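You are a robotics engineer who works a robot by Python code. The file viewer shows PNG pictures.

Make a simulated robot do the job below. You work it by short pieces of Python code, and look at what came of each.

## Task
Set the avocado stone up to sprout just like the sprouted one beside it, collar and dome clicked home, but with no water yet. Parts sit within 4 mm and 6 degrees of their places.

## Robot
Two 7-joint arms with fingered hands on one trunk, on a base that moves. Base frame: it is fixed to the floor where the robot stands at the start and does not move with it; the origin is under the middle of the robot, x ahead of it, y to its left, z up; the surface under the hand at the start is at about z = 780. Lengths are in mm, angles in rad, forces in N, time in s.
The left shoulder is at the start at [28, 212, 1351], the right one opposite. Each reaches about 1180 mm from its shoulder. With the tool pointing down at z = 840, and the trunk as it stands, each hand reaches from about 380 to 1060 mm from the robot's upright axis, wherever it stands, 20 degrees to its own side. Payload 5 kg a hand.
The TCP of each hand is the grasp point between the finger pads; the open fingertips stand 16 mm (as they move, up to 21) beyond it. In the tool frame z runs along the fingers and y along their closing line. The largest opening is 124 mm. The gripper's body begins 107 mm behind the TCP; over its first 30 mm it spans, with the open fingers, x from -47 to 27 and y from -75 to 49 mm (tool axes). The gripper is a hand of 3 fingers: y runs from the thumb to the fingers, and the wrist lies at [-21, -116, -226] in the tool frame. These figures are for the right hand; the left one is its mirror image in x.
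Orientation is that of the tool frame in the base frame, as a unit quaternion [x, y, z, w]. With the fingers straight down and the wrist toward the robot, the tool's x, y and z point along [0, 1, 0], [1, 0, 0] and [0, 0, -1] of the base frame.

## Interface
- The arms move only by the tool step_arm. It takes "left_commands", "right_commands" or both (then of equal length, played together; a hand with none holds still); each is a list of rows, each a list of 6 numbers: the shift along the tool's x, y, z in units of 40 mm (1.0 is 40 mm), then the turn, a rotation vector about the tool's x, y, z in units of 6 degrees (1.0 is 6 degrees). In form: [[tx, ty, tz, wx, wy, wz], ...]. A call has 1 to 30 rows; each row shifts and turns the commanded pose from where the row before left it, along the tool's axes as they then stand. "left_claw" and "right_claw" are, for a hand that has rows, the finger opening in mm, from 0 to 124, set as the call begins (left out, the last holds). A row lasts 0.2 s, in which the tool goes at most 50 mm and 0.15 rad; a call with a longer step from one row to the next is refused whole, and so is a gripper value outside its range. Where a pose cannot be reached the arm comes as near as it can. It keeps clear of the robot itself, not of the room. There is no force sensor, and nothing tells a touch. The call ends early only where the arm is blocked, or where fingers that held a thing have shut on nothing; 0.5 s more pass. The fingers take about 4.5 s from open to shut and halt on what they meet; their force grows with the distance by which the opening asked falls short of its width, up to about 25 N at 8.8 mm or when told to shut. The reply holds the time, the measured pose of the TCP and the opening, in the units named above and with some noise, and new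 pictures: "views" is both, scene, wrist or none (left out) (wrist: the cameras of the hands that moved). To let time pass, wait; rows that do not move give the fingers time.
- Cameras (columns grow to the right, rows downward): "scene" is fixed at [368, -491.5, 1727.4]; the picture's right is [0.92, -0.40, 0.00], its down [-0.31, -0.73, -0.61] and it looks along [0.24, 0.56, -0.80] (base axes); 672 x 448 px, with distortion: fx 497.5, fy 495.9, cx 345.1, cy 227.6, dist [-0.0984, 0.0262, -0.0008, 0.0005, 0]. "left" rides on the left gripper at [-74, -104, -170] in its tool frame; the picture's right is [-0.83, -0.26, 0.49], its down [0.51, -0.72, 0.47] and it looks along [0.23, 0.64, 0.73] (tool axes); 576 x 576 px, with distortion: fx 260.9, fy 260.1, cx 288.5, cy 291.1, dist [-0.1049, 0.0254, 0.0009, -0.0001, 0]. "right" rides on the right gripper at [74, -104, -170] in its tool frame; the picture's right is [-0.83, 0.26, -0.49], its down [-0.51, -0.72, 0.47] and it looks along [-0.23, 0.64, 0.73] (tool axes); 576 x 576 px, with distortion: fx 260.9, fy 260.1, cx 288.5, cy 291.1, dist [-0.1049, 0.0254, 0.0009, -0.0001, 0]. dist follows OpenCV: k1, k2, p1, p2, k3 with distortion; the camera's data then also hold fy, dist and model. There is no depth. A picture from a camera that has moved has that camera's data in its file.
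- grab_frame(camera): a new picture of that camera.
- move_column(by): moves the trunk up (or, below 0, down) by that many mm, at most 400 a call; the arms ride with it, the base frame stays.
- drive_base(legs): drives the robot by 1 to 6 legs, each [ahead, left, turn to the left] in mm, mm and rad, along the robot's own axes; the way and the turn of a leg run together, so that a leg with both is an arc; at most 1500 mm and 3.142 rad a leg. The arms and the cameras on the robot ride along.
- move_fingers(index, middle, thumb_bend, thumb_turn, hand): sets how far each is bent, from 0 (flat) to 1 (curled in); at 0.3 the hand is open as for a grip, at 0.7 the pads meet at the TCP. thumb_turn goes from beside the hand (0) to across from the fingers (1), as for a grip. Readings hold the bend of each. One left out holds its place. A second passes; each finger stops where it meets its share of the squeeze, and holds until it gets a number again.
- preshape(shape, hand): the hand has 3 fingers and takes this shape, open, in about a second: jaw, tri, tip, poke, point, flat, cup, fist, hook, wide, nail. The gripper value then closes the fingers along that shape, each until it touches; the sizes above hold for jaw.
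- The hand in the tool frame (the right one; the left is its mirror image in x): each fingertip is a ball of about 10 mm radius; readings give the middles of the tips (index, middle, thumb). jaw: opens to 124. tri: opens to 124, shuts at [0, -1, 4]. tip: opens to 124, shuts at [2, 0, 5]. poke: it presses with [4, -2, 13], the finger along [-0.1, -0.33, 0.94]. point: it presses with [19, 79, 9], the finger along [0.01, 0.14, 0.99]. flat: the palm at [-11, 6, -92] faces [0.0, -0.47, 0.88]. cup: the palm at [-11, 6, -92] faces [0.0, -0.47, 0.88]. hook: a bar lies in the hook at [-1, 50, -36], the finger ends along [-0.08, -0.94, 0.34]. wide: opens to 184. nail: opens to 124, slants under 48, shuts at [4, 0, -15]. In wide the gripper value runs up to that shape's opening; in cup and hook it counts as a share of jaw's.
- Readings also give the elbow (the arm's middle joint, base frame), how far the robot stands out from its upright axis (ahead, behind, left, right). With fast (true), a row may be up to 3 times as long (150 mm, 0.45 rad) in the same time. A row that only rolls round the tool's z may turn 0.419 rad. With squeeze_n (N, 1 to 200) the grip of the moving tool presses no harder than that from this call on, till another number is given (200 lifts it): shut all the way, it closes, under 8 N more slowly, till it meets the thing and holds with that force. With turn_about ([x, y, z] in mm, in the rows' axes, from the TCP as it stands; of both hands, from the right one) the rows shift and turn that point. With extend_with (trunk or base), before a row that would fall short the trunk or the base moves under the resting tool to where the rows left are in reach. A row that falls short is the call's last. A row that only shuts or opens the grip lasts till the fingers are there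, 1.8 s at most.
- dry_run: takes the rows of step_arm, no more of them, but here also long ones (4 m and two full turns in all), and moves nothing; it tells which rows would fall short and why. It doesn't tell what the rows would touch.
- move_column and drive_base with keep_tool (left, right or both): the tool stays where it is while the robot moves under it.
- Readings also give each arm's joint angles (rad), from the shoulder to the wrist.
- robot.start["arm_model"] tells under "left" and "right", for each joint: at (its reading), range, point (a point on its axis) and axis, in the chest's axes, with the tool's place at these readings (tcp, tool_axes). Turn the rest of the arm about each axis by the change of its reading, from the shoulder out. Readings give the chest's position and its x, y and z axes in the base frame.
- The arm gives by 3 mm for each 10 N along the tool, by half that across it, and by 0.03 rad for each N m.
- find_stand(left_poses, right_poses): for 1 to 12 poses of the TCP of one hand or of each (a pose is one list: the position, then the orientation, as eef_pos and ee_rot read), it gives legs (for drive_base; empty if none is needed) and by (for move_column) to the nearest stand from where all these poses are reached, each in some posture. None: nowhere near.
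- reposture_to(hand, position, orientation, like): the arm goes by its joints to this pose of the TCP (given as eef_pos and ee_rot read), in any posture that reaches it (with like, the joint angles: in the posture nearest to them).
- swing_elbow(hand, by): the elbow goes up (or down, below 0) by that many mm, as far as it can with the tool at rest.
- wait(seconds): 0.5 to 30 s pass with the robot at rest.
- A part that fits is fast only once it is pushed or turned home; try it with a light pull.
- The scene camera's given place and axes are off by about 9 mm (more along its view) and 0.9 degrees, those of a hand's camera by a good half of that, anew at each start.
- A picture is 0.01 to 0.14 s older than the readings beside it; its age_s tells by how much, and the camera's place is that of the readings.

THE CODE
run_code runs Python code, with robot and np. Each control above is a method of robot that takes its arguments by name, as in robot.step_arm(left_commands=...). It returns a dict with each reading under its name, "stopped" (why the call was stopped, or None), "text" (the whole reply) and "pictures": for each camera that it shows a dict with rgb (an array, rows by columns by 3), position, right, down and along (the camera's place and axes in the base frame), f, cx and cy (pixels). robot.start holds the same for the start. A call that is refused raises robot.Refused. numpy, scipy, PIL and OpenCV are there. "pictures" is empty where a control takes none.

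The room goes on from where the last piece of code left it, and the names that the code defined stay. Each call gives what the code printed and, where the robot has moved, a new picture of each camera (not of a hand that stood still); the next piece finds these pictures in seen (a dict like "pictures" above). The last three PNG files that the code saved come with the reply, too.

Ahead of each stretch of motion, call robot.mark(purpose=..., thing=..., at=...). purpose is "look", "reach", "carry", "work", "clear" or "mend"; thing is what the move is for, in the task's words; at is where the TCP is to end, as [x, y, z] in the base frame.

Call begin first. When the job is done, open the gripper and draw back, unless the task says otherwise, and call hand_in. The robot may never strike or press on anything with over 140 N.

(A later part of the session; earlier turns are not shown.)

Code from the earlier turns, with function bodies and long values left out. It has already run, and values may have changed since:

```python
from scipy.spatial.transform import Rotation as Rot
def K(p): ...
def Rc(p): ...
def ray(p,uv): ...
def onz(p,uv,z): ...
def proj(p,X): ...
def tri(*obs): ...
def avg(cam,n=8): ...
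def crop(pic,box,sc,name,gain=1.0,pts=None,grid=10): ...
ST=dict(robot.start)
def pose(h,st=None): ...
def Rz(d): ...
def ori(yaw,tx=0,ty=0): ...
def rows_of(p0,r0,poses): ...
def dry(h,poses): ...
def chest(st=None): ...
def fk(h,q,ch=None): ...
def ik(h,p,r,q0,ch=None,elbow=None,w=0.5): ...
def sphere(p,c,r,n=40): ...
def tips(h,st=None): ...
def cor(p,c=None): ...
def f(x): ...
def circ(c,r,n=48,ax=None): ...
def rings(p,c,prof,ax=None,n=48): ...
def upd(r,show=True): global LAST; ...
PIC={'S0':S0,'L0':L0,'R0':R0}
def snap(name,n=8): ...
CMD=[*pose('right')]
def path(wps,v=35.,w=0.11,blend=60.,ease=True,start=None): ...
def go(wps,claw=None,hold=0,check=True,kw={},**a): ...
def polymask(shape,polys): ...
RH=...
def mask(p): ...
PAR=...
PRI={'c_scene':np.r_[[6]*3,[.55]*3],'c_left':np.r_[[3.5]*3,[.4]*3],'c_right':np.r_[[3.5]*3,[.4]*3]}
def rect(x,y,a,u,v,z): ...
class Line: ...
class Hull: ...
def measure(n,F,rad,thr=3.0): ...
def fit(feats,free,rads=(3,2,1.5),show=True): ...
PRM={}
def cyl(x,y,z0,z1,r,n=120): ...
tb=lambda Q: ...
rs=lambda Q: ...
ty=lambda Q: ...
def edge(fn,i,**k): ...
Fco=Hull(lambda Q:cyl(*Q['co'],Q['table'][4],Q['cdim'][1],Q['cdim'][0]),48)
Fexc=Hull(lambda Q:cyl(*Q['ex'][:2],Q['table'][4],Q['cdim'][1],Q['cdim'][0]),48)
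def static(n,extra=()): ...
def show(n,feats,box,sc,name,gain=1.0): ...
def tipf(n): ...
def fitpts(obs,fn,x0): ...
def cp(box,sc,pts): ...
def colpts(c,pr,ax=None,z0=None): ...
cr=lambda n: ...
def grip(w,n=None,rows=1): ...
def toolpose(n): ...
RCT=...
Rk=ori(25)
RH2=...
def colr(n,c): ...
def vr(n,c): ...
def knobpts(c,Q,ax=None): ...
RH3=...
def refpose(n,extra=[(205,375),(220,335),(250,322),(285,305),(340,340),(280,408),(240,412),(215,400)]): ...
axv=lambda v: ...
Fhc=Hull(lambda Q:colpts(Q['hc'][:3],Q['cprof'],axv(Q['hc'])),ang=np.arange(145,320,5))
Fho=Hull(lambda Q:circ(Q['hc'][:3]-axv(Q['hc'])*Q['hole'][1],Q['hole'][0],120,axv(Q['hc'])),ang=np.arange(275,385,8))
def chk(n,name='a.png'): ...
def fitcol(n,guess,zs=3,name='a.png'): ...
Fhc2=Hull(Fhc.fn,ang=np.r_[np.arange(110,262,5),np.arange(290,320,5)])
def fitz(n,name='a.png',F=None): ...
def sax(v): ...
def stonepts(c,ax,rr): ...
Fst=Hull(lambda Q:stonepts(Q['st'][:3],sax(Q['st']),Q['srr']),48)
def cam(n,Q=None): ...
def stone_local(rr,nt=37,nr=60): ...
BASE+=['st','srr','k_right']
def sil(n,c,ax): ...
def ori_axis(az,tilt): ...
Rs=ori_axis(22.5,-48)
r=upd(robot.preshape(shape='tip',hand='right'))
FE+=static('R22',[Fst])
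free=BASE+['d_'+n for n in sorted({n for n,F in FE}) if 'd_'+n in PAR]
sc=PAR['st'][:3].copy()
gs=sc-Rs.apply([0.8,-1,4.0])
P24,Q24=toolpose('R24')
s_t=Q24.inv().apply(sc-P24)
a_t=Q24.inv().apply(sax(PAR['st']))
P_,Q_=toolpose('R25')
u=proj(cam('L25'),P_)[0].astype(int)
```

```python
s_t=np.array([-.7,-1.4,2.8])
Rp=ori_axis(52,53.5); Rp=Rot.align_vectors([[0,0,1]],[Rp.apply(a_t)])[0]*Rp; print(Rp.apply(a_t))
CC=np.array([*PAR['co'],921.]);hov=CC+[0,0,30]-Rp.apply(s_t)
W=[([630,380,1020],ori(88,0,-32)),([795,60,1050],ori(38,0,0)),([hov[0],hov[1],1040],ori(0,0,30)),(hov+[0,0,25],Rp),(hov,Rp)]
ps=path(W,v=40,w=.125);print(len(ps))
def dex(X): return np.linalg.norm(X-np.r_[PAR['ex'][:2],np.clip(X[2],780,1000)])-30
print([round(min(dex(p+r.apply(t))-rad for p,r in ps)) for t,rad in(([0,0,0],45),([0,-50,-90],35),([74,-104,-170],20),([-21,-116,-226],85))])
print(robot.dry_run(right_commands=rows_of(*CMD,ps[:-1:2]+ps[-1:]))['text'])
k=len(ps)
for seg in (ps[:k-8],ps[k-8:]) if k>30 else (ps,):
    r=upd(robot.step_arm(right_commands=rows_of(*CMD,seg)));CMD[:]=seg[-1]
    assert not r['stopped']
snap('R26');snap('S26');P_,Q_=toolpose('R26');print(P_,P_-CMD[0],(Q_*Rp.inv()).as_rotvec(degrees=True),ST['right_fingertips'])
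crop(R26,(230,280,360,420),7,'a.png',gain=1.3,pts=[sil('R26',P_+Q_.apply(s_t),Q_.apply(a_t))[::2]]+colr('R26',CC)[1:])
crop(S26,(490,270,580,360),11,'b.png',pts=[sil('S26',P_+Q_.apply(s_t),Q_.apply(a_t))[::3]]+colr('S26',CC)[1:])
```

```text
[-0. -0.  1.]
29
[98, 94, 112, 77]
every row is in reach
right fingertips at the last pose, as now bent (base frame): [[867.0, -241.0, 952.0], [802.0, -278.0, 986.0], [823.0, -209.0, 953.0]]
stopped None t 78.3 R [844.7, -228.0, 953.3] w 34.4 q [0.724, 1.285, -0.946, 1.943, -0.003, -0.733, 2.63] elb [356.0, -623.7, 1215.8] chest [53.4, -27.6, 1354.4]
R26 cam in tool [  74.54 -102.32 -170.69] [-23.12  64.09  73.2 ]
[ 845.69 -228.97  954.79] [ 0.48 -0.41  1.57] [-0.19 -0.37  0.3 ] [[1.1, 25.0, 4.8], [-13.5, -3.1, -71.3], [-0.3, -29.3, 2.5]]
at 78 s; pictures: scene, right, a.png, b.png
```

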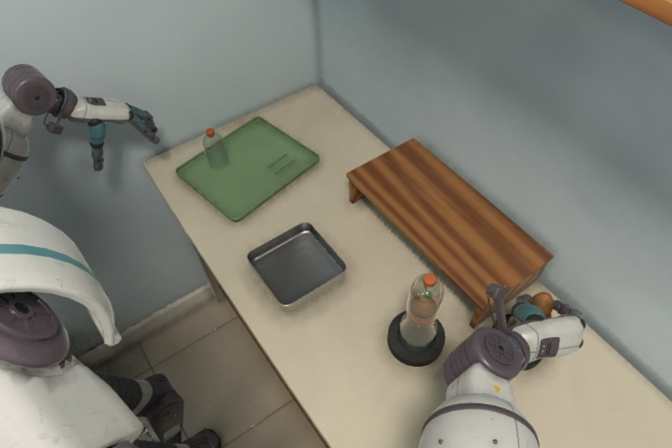

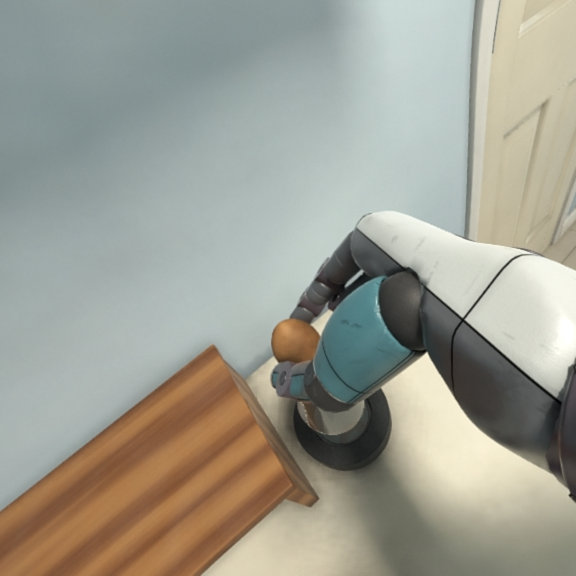

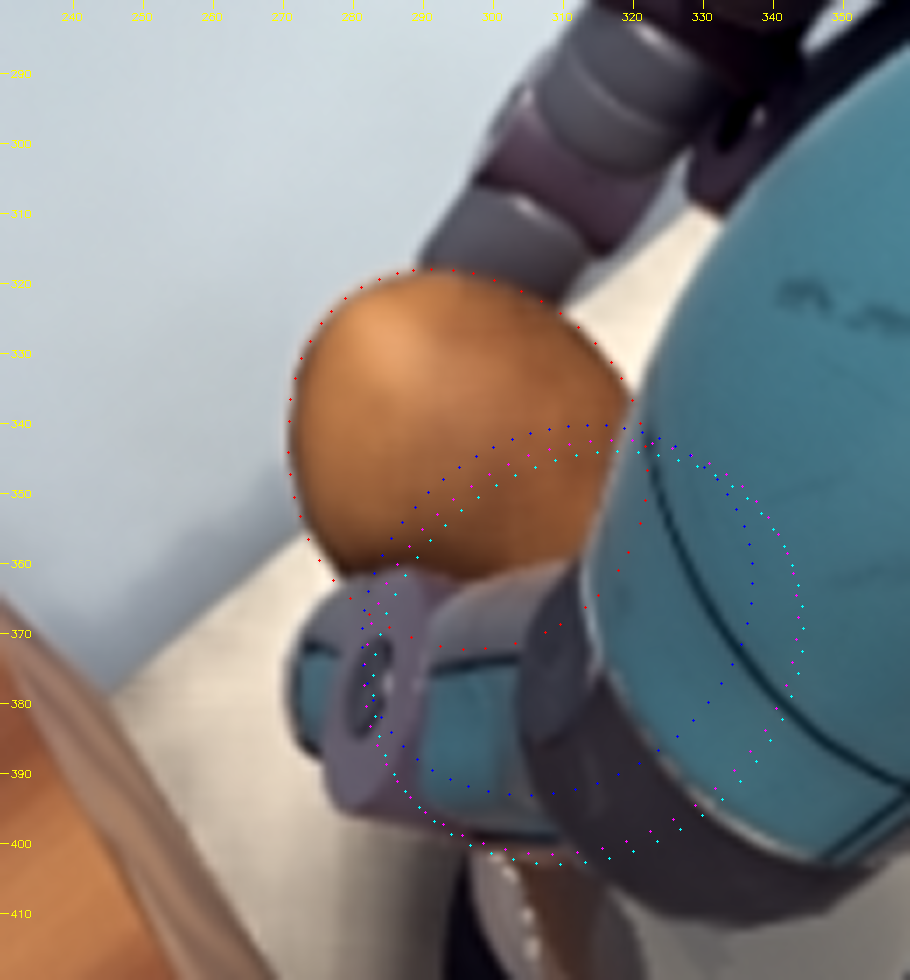

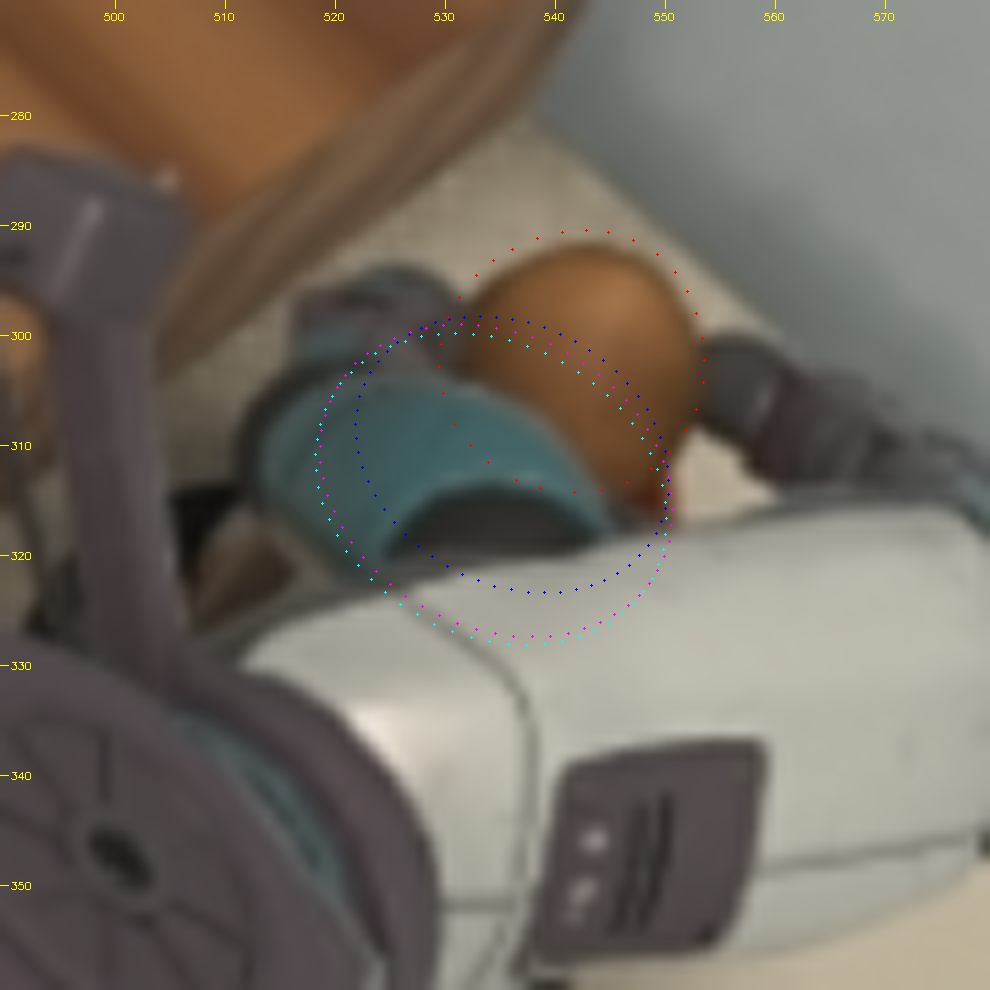

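```python
RT=[(576,250),(480,232),(385,203),(350,220),(315,250),(286,315),(268,330),(266,385),(280,402),(335,416),(425,365),(460,420),(576,510)]
R26['mask']=polymask((576,576),[RT,[(295,400),(305,430),(335,450),(365,435),(372,400)]])
FE+=static('R26',[Fco])
R23['mask']=polymask((576,576),[RT,RH3]);FE+=static('R23');R25['mask']=R26['mask'];FE+=static('R25')
R21['mask']=polymask((576,576),[RH,RH2,RH3,[(205,375),(220,335),(250,322),(285,305),(340,340),(280,408),(240,412),(215,400)]]);FE+=static('R21',[Fco,Fexc])
free=BASE+['d_'+n for n in sorted({n for n,F in FE}) if 'd_'+n in PAR]
fit([f for f in FE if f[0]=='R26'],['d_R26'],(3,),False)
fit(FE,free,(1.8,),False)
for k in ('c_right','k_right','table','knob','co','ex','st','d_R26','d_R21','cprof'): print(k,PAR[k])
pr=PAR['cprof']
S22['mask']=np.zeros((448,672),bool);S26['mask']=S22['mask']
FhcS=Hull(Fhc.fn,48);FhcS.col=[-.7,.7,0];Fhc2.usemask=False;Fho.usemask=False
PAR['hc']=np.r_[PAR['co'],921,0,0];PRM['hc']=PAR['hc'].copy();PRI['hc']=np.array([3,3,3,.3,.3]);fit([('R21',Fhc2),('R21',Fho),('S22',FhcS)],['hc'],(3,1.5));CC=PAR['hc'][:3].copy()
PAR['hs']=np.r_[P_+Q_.apply(s_t),0,0];PRM['hs']=PAR['hs'].copy();PRI['hs']=np.array([3,3,2,10,10.])
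fn=lambda Q:stonepts(Q['hs'][:3],axv(Q['hs']),Q['srr'])
FsR=Hull(fn,ang=np.arange(145,335,5));FsR.col=[-.7,0,.7];FsR.usemask=False
FsS=Hull(fn,ang=np.arange(195,385,8));FsS.col=[-.7,0,.7]
print(PAR['hs']);fit([('R26',FsR),('S26',FsS)],['hs'],(3,1.5))
```

```text
c_right [-3.43 -1.69  0.6  -0.62  0.14 -0.28]
k_right [-1.28 -0.67 -0.98 -0.01]
table [219.21 626.5   12.86 576.69 779.21]
knob [415.36 538.3  893.44]
co [ 845.48 -226.36]
ex [ 659.2  -134.09 1021.99]
st [562.57 454.51 802.41 202.82 -11.71]
d_R26 [ 0.35  0.16 -0.13 -0.04  0.04 -0.02]
d_R21 [ 0.34  0.21  0.12 -0.01  0.04  0.03]
cprof [ 19.6  786.06  29.57 796.17 799.25  26.09 808.21]
hc [ 846.24 -226.25  919.94   -0.82    0.25] +- [0.23 0.11 0.36 0.22 0.25]
{'R21': (51, 0.29), 'S22': (48, 0.1)}
[ 845.71 -226.66  952.57    0.      0.  ]
hs [ 845.48 -227.69  951.05    2.02    2.21] +- [0.63 0.16 0.61 0.88 1.14]
{'R26': (37, 0.14), 'S26': (21, 0.91)}
at 78 s; pictures: none, as the robot has not moved
```

```python
p=CMD[0]+[.4,1.3,-20.5]
robot.mark(purpose='carry',thing='avocado stone',at=p.tolist())
go([(p,Rp)],v=7)
def chks(n):
    snap('R'+n);snap('S'+n);P_,Q_=toolpose('R'+n);print(P_,P_-CMD[0],(Q_*Rp.inv()).as_rotvec(degrees=True),ST['right_fingertips'])
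    PIC['R'+n]['mask']=R26['mask'];PIC['S'+n]['mask']=S22['mask'];fit(static('R'+n,[Fco]),['d_R'+n],(3,1.5))
    PAR['hs']=np.r_[P_+Q_.apply(s_t),0,0];PRM['hs']=PAR['hs'].copy();print(PAR['hs']);fit([('R'+n,FsR),('S'+n,FsS)],['hs'],(3,1.5));v=PAR['hs']
    crop(PIC['R'+n],(230,280,360,420),7,'a.png',gain=1.3,pts=[sil('R'+n,v[:3],axv(v))[::2]]+colr('R'+n,CC)[1:])
    crop(PIC['S'+n],(505,280,570,340),16,'b.png',pts=[sil('S'+n,v[:3],axv(v))[::3]]+colr('S'+n,CC)[1:])
chks('27')
```

```text
stopped None t 79.6 R [844.2, -225.6, 933.4] w 34.4 q [0.698, 1.258, -0.942, 1.913, -0.044, -0.721, 2.648] elb [356.5, -621.0, 1200.6] chest [53.1, -27.3, 1354.4]
rows 5 cmd [ 845.62 -227.26  932.72] meas-cmd [-1.42  1.66  0.68] rot err deg [-0.22 -0.09  0.15]
R27 cam in tool [  72.48 -102.19 -170.48] [-23.05  64.14  73.19]
[ 844.85 -227.35  933.3 ] [-0.77 -0.09  0.58] [-0.14 -0.2   0.16] [[1.1, 25.0, 4.8], [-13.5, -3.1, -71.3], [-0.3, -29.3, 2.5]]
d_R27 [ 0.37 -0.26  0.35  0.06  0.04 -0.04] +- [0.27 0.27 0.26 0.05 0.05 0.04]
{'R27': (47, 0.1)}
[ 844.87 -225.03  931.08    0.      0.  ]
hs [ 845.25 -226.43  930.2     1.48    1.94] +- [0.63 0.18 0.62 0.89 1.32]
{'R27': (32, 0.08), 'S27': (19, 0.81)}
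at 80 s; pictures: scene, right, a.png, b.png
```

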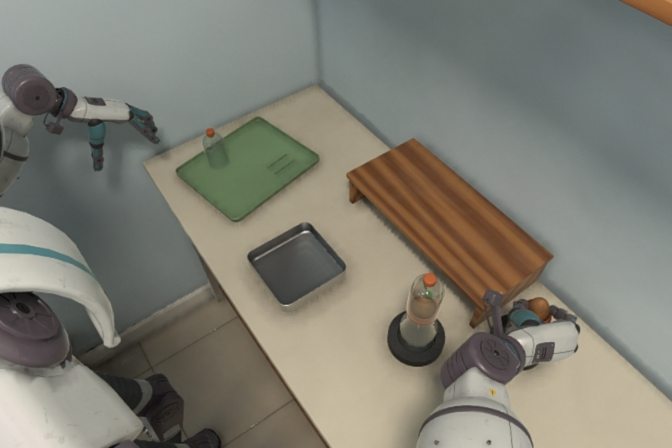

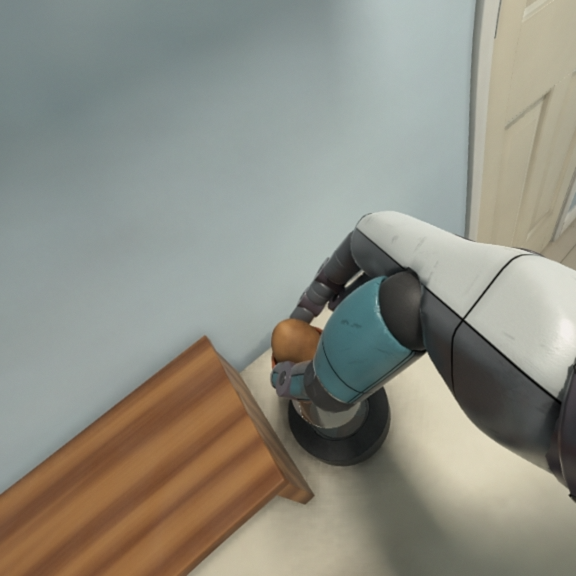

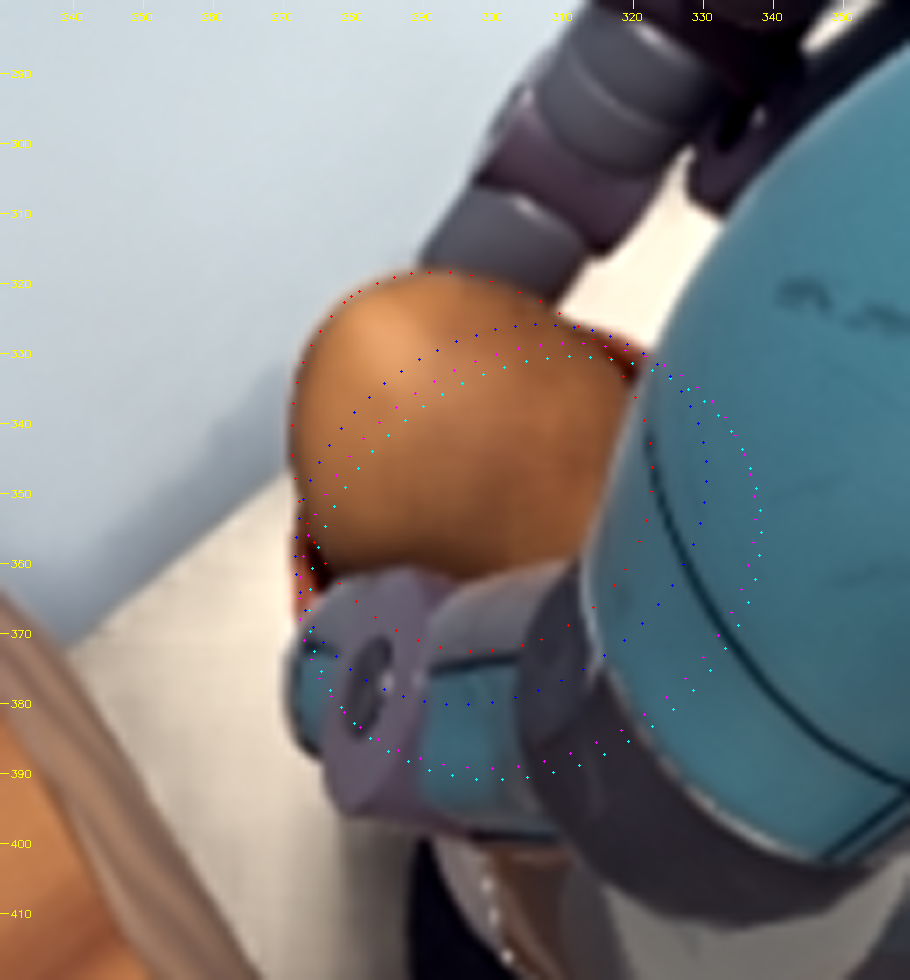

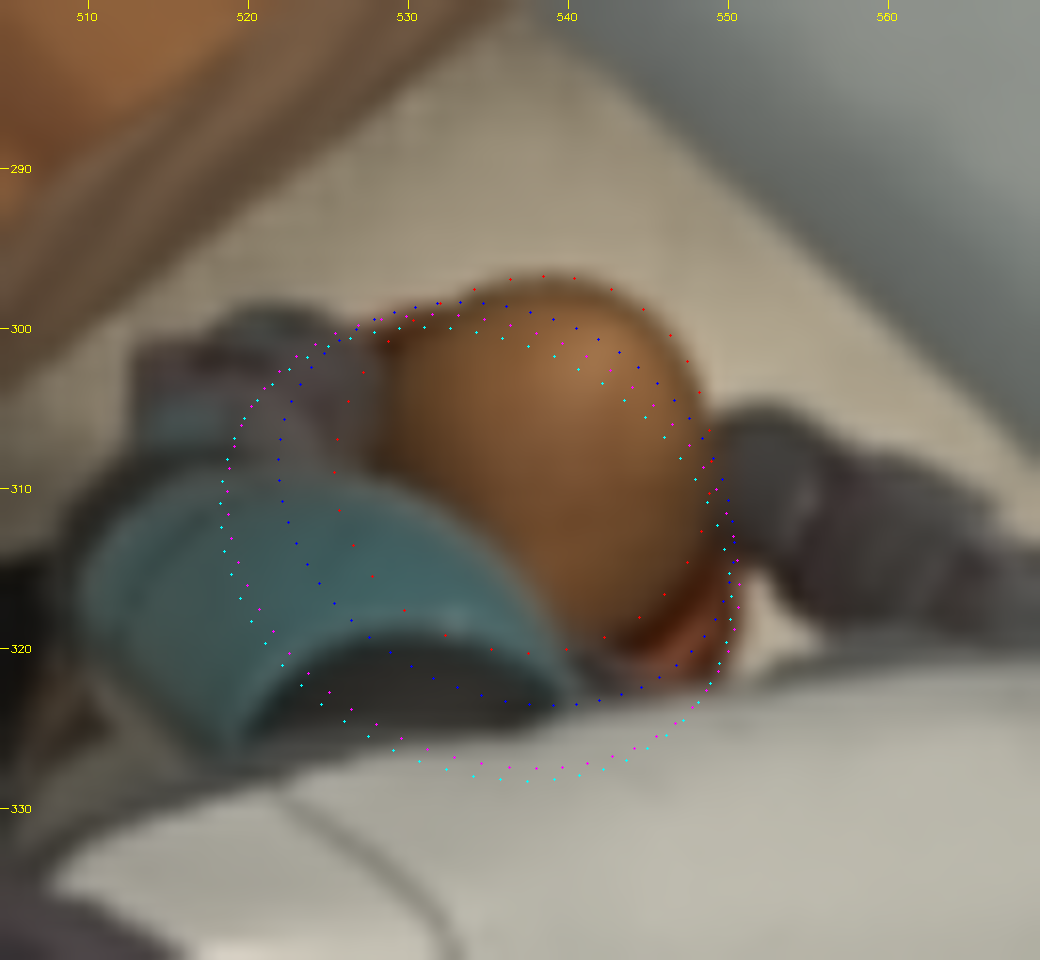

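```python
robot.mark(purpose='clear',thing='avocado stone',at=[800,-285,990])
grip(62,200)
snap('R28');snap('S28');R28['mask']=polymask((576,576),[RT,RH,RH3,[(295,400),(305,430),(335,450),(365,435),(372,400)]]);S28['mask']=S22['mask'];fit(static('R28',[Fco]),['d_R28'],(3,1.5))
PAR['hs']=np.r_[CC[:2],922,0,0];PRM['hs']=PAR['hs'].copy();PRI['hs']=np.array([.7,.7,1.5,20,20.])
FsR2=Hull(fn,ang=np.arange(180,290,5));FsR2.col=[-.7,0,.7];FsR2.usemask=False
fit([('R28',FsR2)],['hs'],(3,1.5));v=PAR['hs']
crop(R28,(250,300,340,400),10,'a.png',gain=1.3,pts=[sil('R28',[*CC[:2],922],[0,0,1])[::2]]+colr('R28',CC)[3:])
crop(S28,(505,280,570,340),16,'b.png',pts=[sil('S28',[*CC[:2],922],[0,0,1])[::3]]+colr('S28',CC)[3:])
```

```text
stopped None t 81.2 R [844.1, -225.7, 933.4] w 61.8 q [0.698, 1.258, -0.942, 1.915, -0.044, -0.723, 2.648] elb [356.5, -621.0, 1200.6] chest [53.0, -27.3, 1354.4]
[[-0.2, 39.4, 5.2], [-13.3, -4.9, -57.1], [0.0, -42.4, 3.1]] [0.49, 0.93, 0.5, 1.0]
R28 cam in tool [  73.09 -101.76 -170.56] [-23.31  63.98  73.24]
d_R28 [ 0.23 -0.18  0.23  0.05  0.02 -0.05] +- [0.29 0.28 0.27 0.05 0.05 0.04]
{'R28': (36, 0.09)}
hs [ 846.68 -226.05  923.91    2.04   -1.6 ] +- [0.64 0.45 0.64 1.13 2.77]
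{'R28': (22, 0.07)}
at 81 s; pictures: scene, right, a.png, b.png
```

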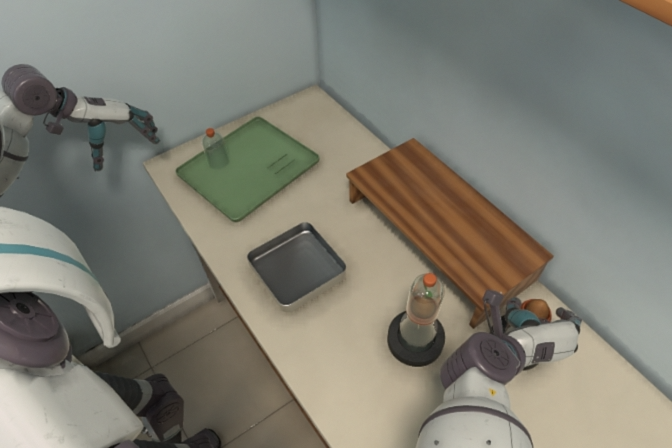

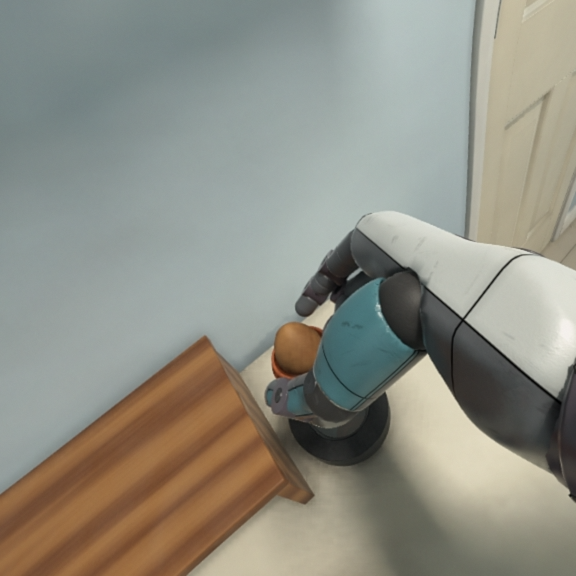

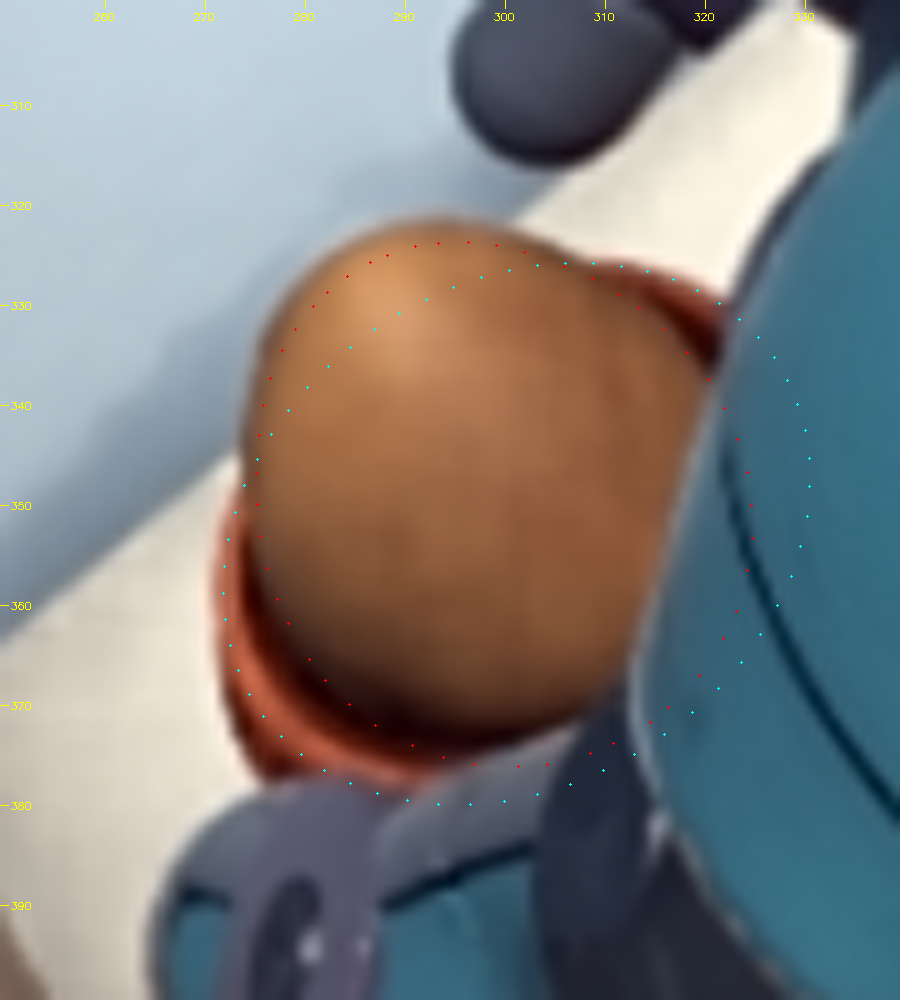

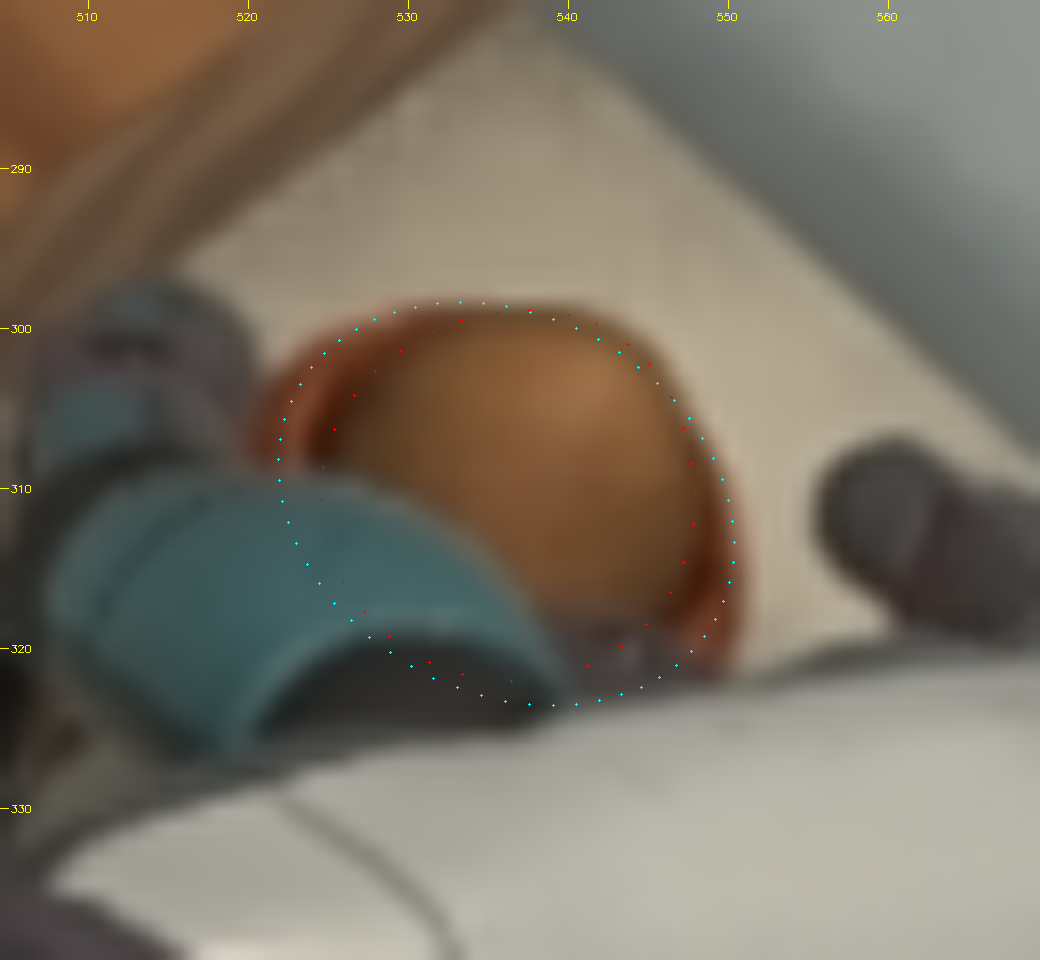

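```python
p=CMD[0]+np.r_[-70*np.cos(np.radians(52)),-70*np.sin(np.radians(52)),14]
robot.mark(purpose='clear',thing='avocado stone',at=p.tolist())
go([(p,Rp)],v=30,claw=80)
snap('R29',12);snap('S29',12);R29['mask']=polymask((576,576),[RT,RH,RH3]);S29['mask']=S22['mask'];fit(static('R29',[Fco]),['d_R29'],(3,1.5))
fit([('R29',FsR2),('R28',FsR2)],['hs'],(3,1.5));v=PAR['hs']
u=proj(cam('R29'),CC)[0].astype(int)
crop(R29,(u[0]-40,u[1]-40,u[0]+45,u[1]+45),12,'a.png',gain=1.3,pts=[sil('R29',v[:3],[0,0,1])[::2]]+colr('R29',CC)[3:])
M=polymask((576,576),[RT,RH,RH3])
for P_,y in (([790,20,960],20),([790,20,960],35),([780,70,960],35),([780,70,960],45),([810,-20,960],35),([810,-20,960],45)):
    R_=ori(y);q=dict(R29);q['position']=np.array(P_)+R_.apply([73.6,-103.7,-169.6]);q['right'],q['down'],q['along']=(R_*RCT).as_matrix().T
    u=proj(cor(q),CC+[0,0,20])[0];d=q['position']-CC;print(P_,y,u,M[int(min(u[1],575)),int(u[0])],np.linalg.norm(d),np.degrees(np.arctan2(np.hypot(*d[:2]),d[2])))
```

```text
stopped None t 82.4 R [800.9, -283.0, 948.2] w 78.2 q [0.571, 1.429, -0.902, 2.009, -0.129, -0.674, 2.822] elb [324.4, -657.7, 1269.2] chest [52.9, -27.3, 1354.4]
rows 4 cmd [ 802.52 -282.42  946.72] meas-cmd [-1.62 -0.58  1.48] rot err deg [ 0.15 -0.02 -0.06]
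R29 cam in tool [  73.09 -103.72 -170.  ] [-23.48  64.05  73.12]
d_R29 [-0.32 -0.52 -0.09  0.08 -0.06  0.07] +- [0.3  0.31 0.33 0.04 0.05 0.04]
{'R29': (32, 0.1)}
hs [ 847.3  -225.93  923.38    1.5    -2.46] +- [0.46 0.23 0.43 0.93 1.43]
{'R28': (22, 0.08), 'R29': (22, 0.1)}
[790, 20, 960] 20 [466.95 473.71] False 392.82802410775605 57.743588480186375
[790, 20, 960] 35 [466.18 547.04] False 372.3297854035867 55.730101247180315
[780, 70, 960] 35 [504.25 591.9 ] False 411.82920378438075 59.39712442224044
[780, 70, 960] 45 [518.07 703.65] False 395.31707841623466 57.97097971381424
[810, -20, 960] 35 [434.65 527.24] False 336.94029453180275 51.52049850888044
[810, -20, 960] 45 [422.78 572.4 ] False 322.932485457191 49.51678837299547
at 82 s; pictures: scene, right, a.png
```

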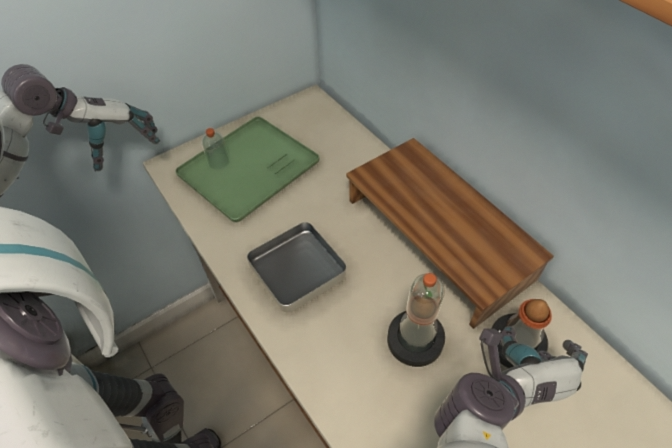

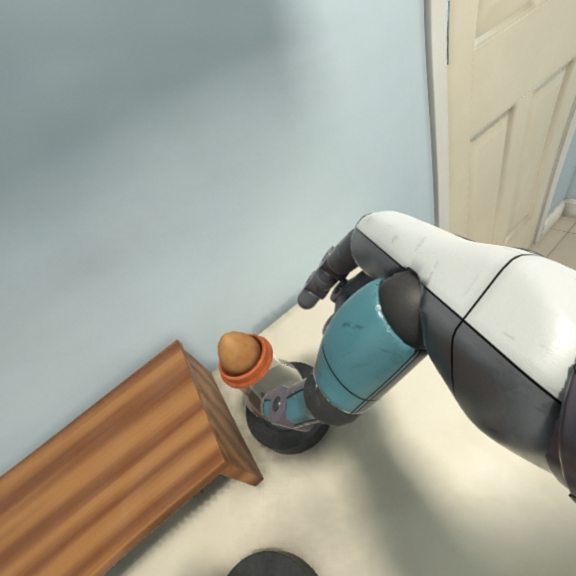

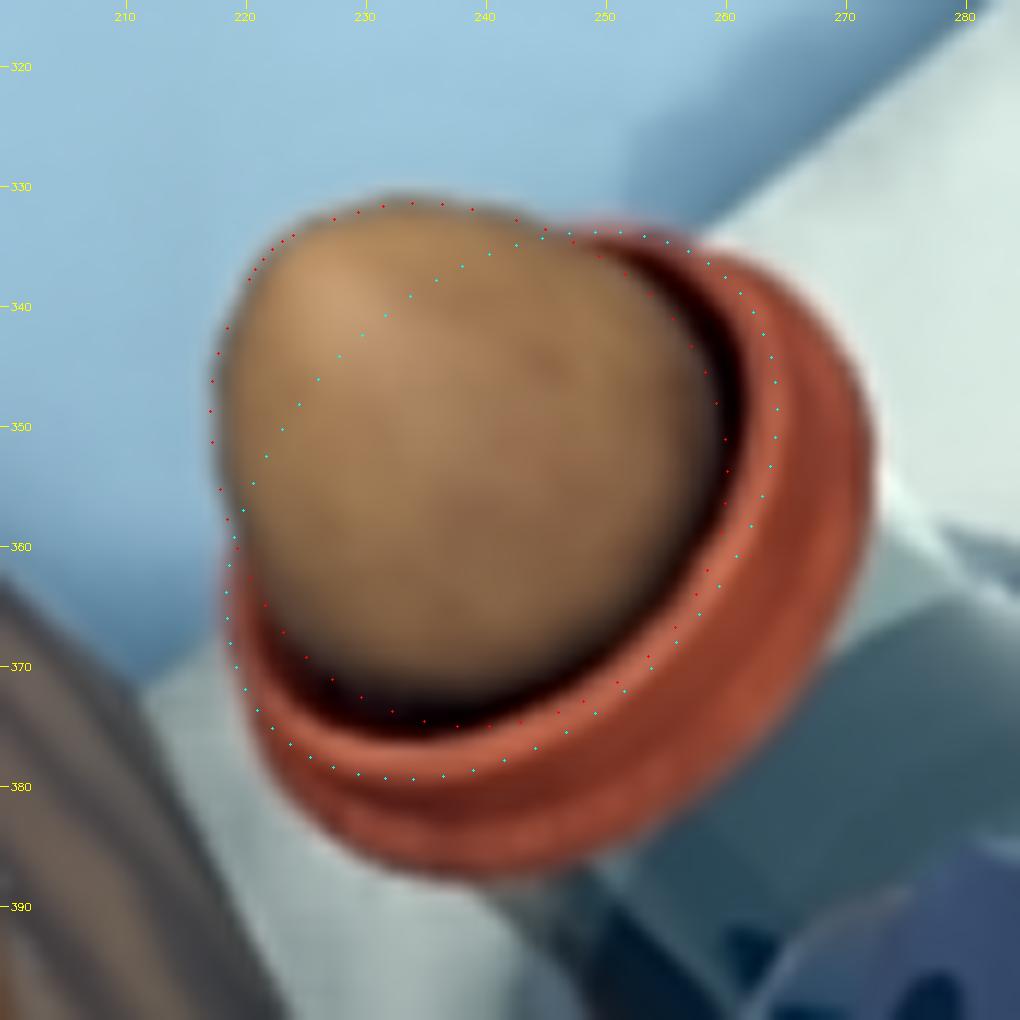

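```python
W=[([815,-275,1030],ori(-15,0,38)),([825,-130,1030],ori(12,0,10)),([795,20,985],ori(27))]
ps=path(W,v=40,w=.125)
print([round(min(dex(p+r.apply(t))-rad for p,r in ps)) for t,rad in(([0,-50,0],15),([0,-50,-90],35),([74,-104,-170],20),([-21,-116,-226],85))])
robot.mark(purpose='reach',thing='dome',at=[413,538,845])
go(W,v=40,w=.125)
snap('R30',14);R30['mask']=polymask((576,576),[RT,RH,RH3]);fit(static('R30',[Fco,Fexc]),['d_R30'],(3,1.5))
u=proj(cam('R30'),CC)[0].astype(int)
crop(R30,(u[0]-35,u[1]-35,u[0]+45,u[1]+40),13,'a.png',gain=1.3,pts=[sil('R30',v[:3],[0,0,1])[::2]]+colr('R30',CC)[3:])
```

```text
[70, 88, 148, 114]
stopped None t 85.9 R [794.5, 18.9, 988.9] w 78.2 q [1.269, 0.845, -1.159, 1.859, 0.777, -1.199, 0.824] elb [520.6, -455.8, 1185.8] chest [52.0, -28.0, 1355.7]
rows 15 cmd [795.  20. 985.] meas-cmd [-0.5 -1.1  3.9] rot err deg [-0.04  0.16 -0.09]
R30 cam in tool [  73.45 -102.3  -169.27] [-23.31  64.06  73.16]
d_R30 [-0.03 -0.08 -0.16  0.04 -0.08 -0.07] +- [0.26 0.28 0.16 0.03 0.04 0.02]
{'R30': (104, 0.1)}
at 86 s; pictures: scene, right, a.png
```

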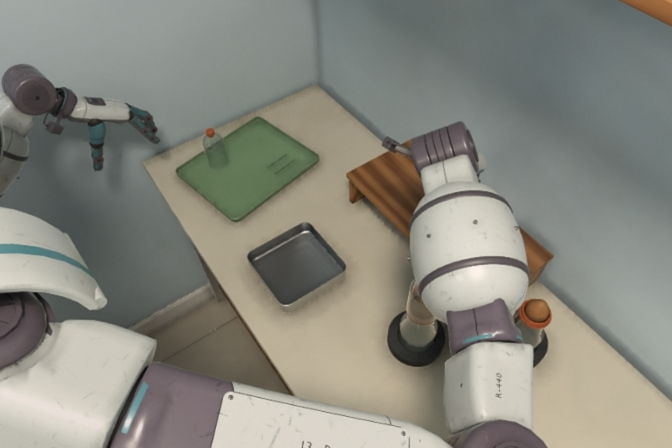

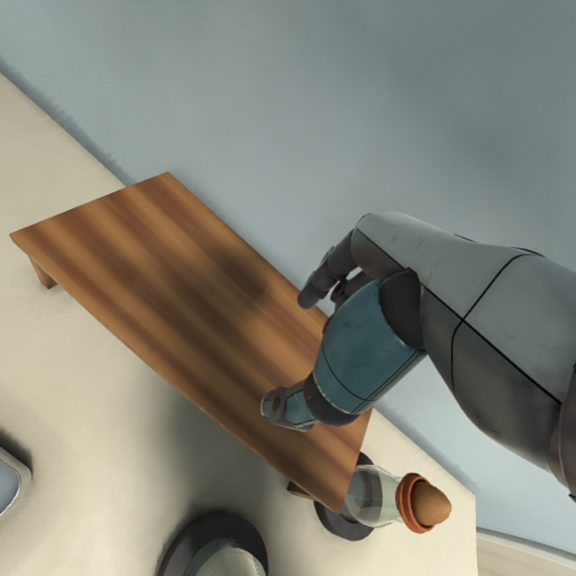

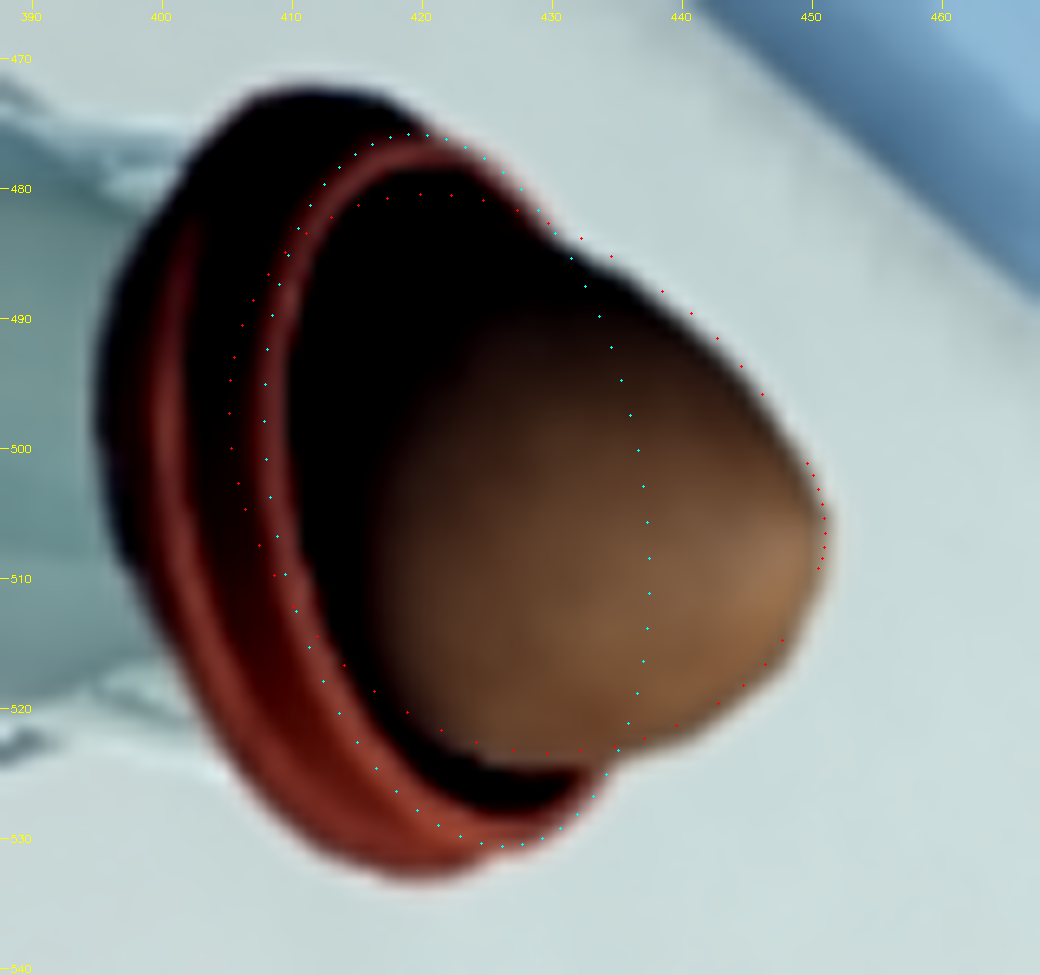

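```python
FsR3=Hull(fn,ang=np.arange(-56,95,5));FsR3.usemask=False
PRI['hs']=np.array([2,2,2,20,20.]);fit([('R29',FsR2),('R28',FsR2),('R30',FsR3)],['hs'],(2.5,1.5));STONE=PAR['hs'].copy()
Fa=Hull(Fhc.fn,ang=np.arange(-60,170,5));Fa.col=[-.7,.7,0];Fb=Hull(Fhc.fn,ang=np.arange(70,310,5));Fb.col=[0,.7,.7];Fa.usemask=Fb.usemask=False
PRI['hc']=np.array([3,3,3,3,3.]);fit([('R21',Fhc2),('R21',Fho),('S22',FhcS),('R29',Fa),('R30',Fb)],['hc'],(2,1.5));CC=PAR['hc'][:3].copy()
kx=PAR['knob'];DP=[(29.5,0),(29.5,70),(27,82),(18,91),(6,94),(10.5,101),(10.5,110)]
def dr(n,c,ax=None,m=48):
    a=np.array([0,0,1.]) if ax is None else np.array(ax)/np.linalg.norm(ax)
    return [proj(cam(n),circ(np.array(c)+a*h,r,m,a)) for r,h in DP]
crop(R23,(270,90,440,200),7,'a.png',gain=1.8,pts=dr('R23',[*kx[:2],783]))
crop(R10,(5,145,185,360),5,'b.png',gain=1.8,pts=dr('R10',[*kx[:2],783]))
```

```text
hs [ 847.03 -226.92  923.88   -0.66    3.1 ] +- [0.17 0.17 0.12 0.93 0.8 ]
{'R28': (22, 0.2), 'R29': (22, 0.2), 'R30': (30, 0.11)}
hc [ 845.88 -226.25  920.64   -0.72    0.74] +- [0.08 0.07 0.1  0.22 0.3 ]
{'R21': (51, 0.31), 'R29': (46, 0.21), 'R30': (48, 0.09), 'S22': (48, 0.11)}
at 86 s; pictures: a.png, b.png
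```

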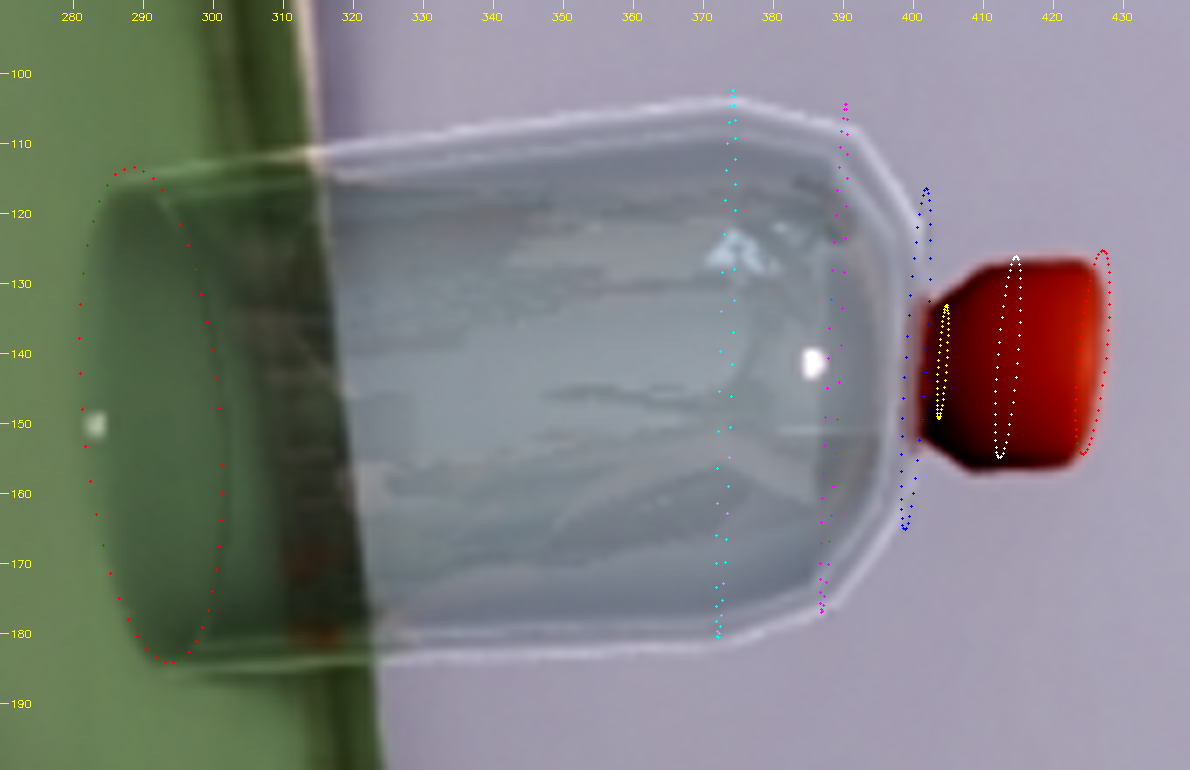

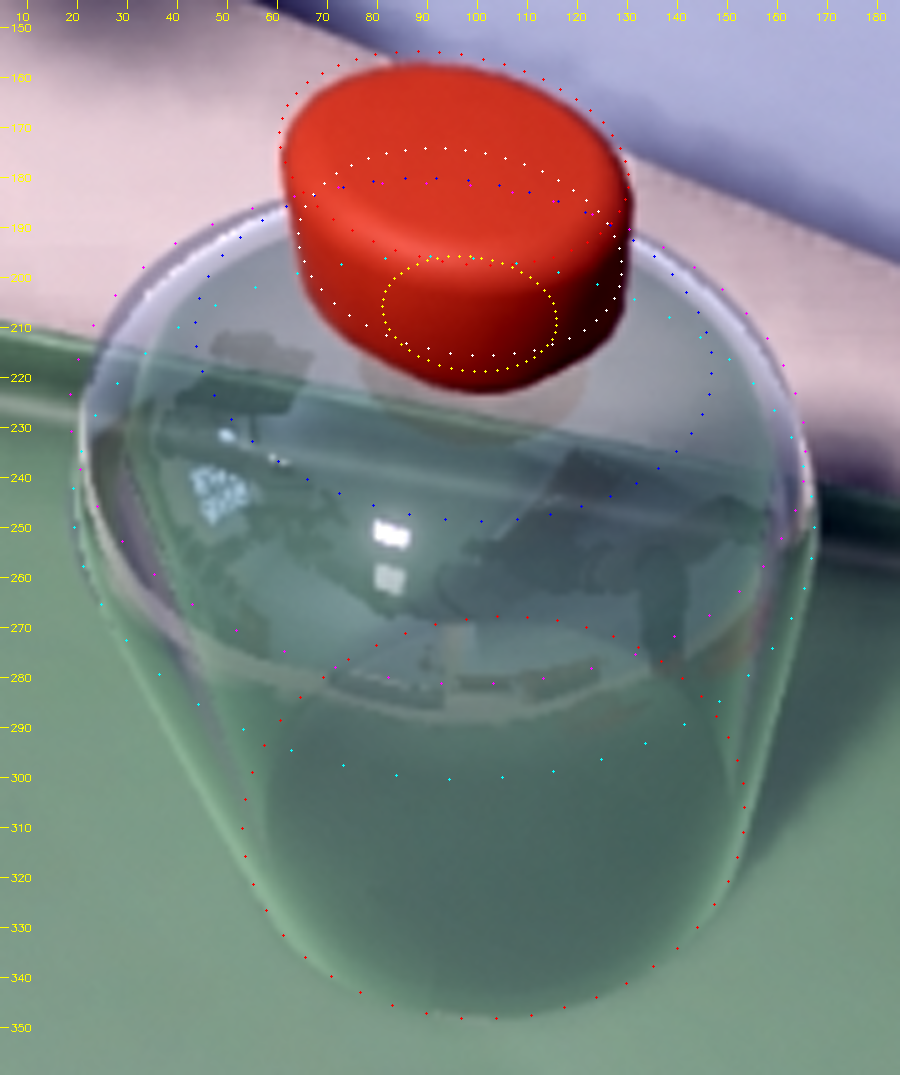

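```python
fj=[('R29',FsR2),('R28',FsR2),('R30',FsR3)]
keep={k:PAR[k].copy() for k in('d_R28','d_R29','d_R30')}
for k in keep: PRI[k]=np.r_[[2]*3,[.06]*3]
fit(fj,['hs','d_R28','d_R29','d_R30'],(1.5,))
for k in keep: PRI[k]=np.r_[[.4]*3,[.06]*3];PAR[k]=keep[k]
print('tilt',np.hypot(*PAR['hs'][3:]))
assert np.hypot(*PAR['hs'][3:])<4
Rd=ori(85);gd=np.array([*PAR['knob'][:2],890.3])-Rd.apply([-3.2,1.5,0])
robot.mark(purpose='reach',thing='dome',at=gd.tolist())
r=upd(robot.preshape(shape='jaw',hand='right'))
go([(gd+[10,-15,95],Rd),(gd+[0,0,30],Rd)],v=42,claw=40)
snap('R31');snap('L31');P_,Q_=toolpose('R31');print(P_,P_-CMD[0],ST['right_fingertips'])
crop(R31,(200,290,345,420),7,'a.png',gain=1.8,pts=dr('R31',[*kx[:2],783]))
```

```text
hs [ 846.85 -226.56  922.53    0.73    0.58] +- [1.3  1.1  1.27 0.91 0.97]
d_R28 [ 1.09  0.35 -0.48 -0.    0.   -0.  ] +- [1.09 1.06 1.89 0.06 0.06 0.06]
d_R29 [-0.13 -0.16 -0.22  0.   -0.    0.  ] +- [1.19 1.08 1.91 0.06 0.06 0.06]
d_R30 [-0.64 -0.71  0.67  0.01 -0.    0.  ] +- [1.31 1.49 1.61 0.06 0.06 0.06]
{'R28': (22, 0.05), 'R29': (22, 0.07), 'R30': (30, 0.1)}
tilt 0.9370730139561486
stopped None t 86.8 R [794.6, 19.1, 988.7] w 114.9 q [1.269, 0.846, -1.157, 1.859, 0.777, -1.197, 0.824] elb [521.2, -456.9, 1189.7] chest [52.2, -27.7, 1355.7]
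stopped None t 91.1 R [409.9, 534.9, 920.3] w 39.1 q [1.381, -0.103, -1.555, 1.466, 0.871, -0.991, 0.463] elb [519.0, -14.1, 1156.4] chest [51.8, -27.6, 1355.9]
rows 19 cmd [412.04 537.09 920.3 ] meas-cmd [-2.14 -2.19  0.  ] rot err deg [ 0.    0.   -0.04]
R31 cam in tool [  73.73 -102.98 -169.7 ] [-23.04  64.08  73.24]
L31 cam in tool [ -75.81 -103.53 -169.  ] [23.07 64.27 73.05]
[409.41 535.63 920.2 ] [-2.63 -1.45 -0.1 ] [[7.7, 29.8, 4.5], [-15.9, 29.9, 5.1], [-0.1, -31.3, 4.6]]
at 91 s; pictures: scene, right, a.png
```

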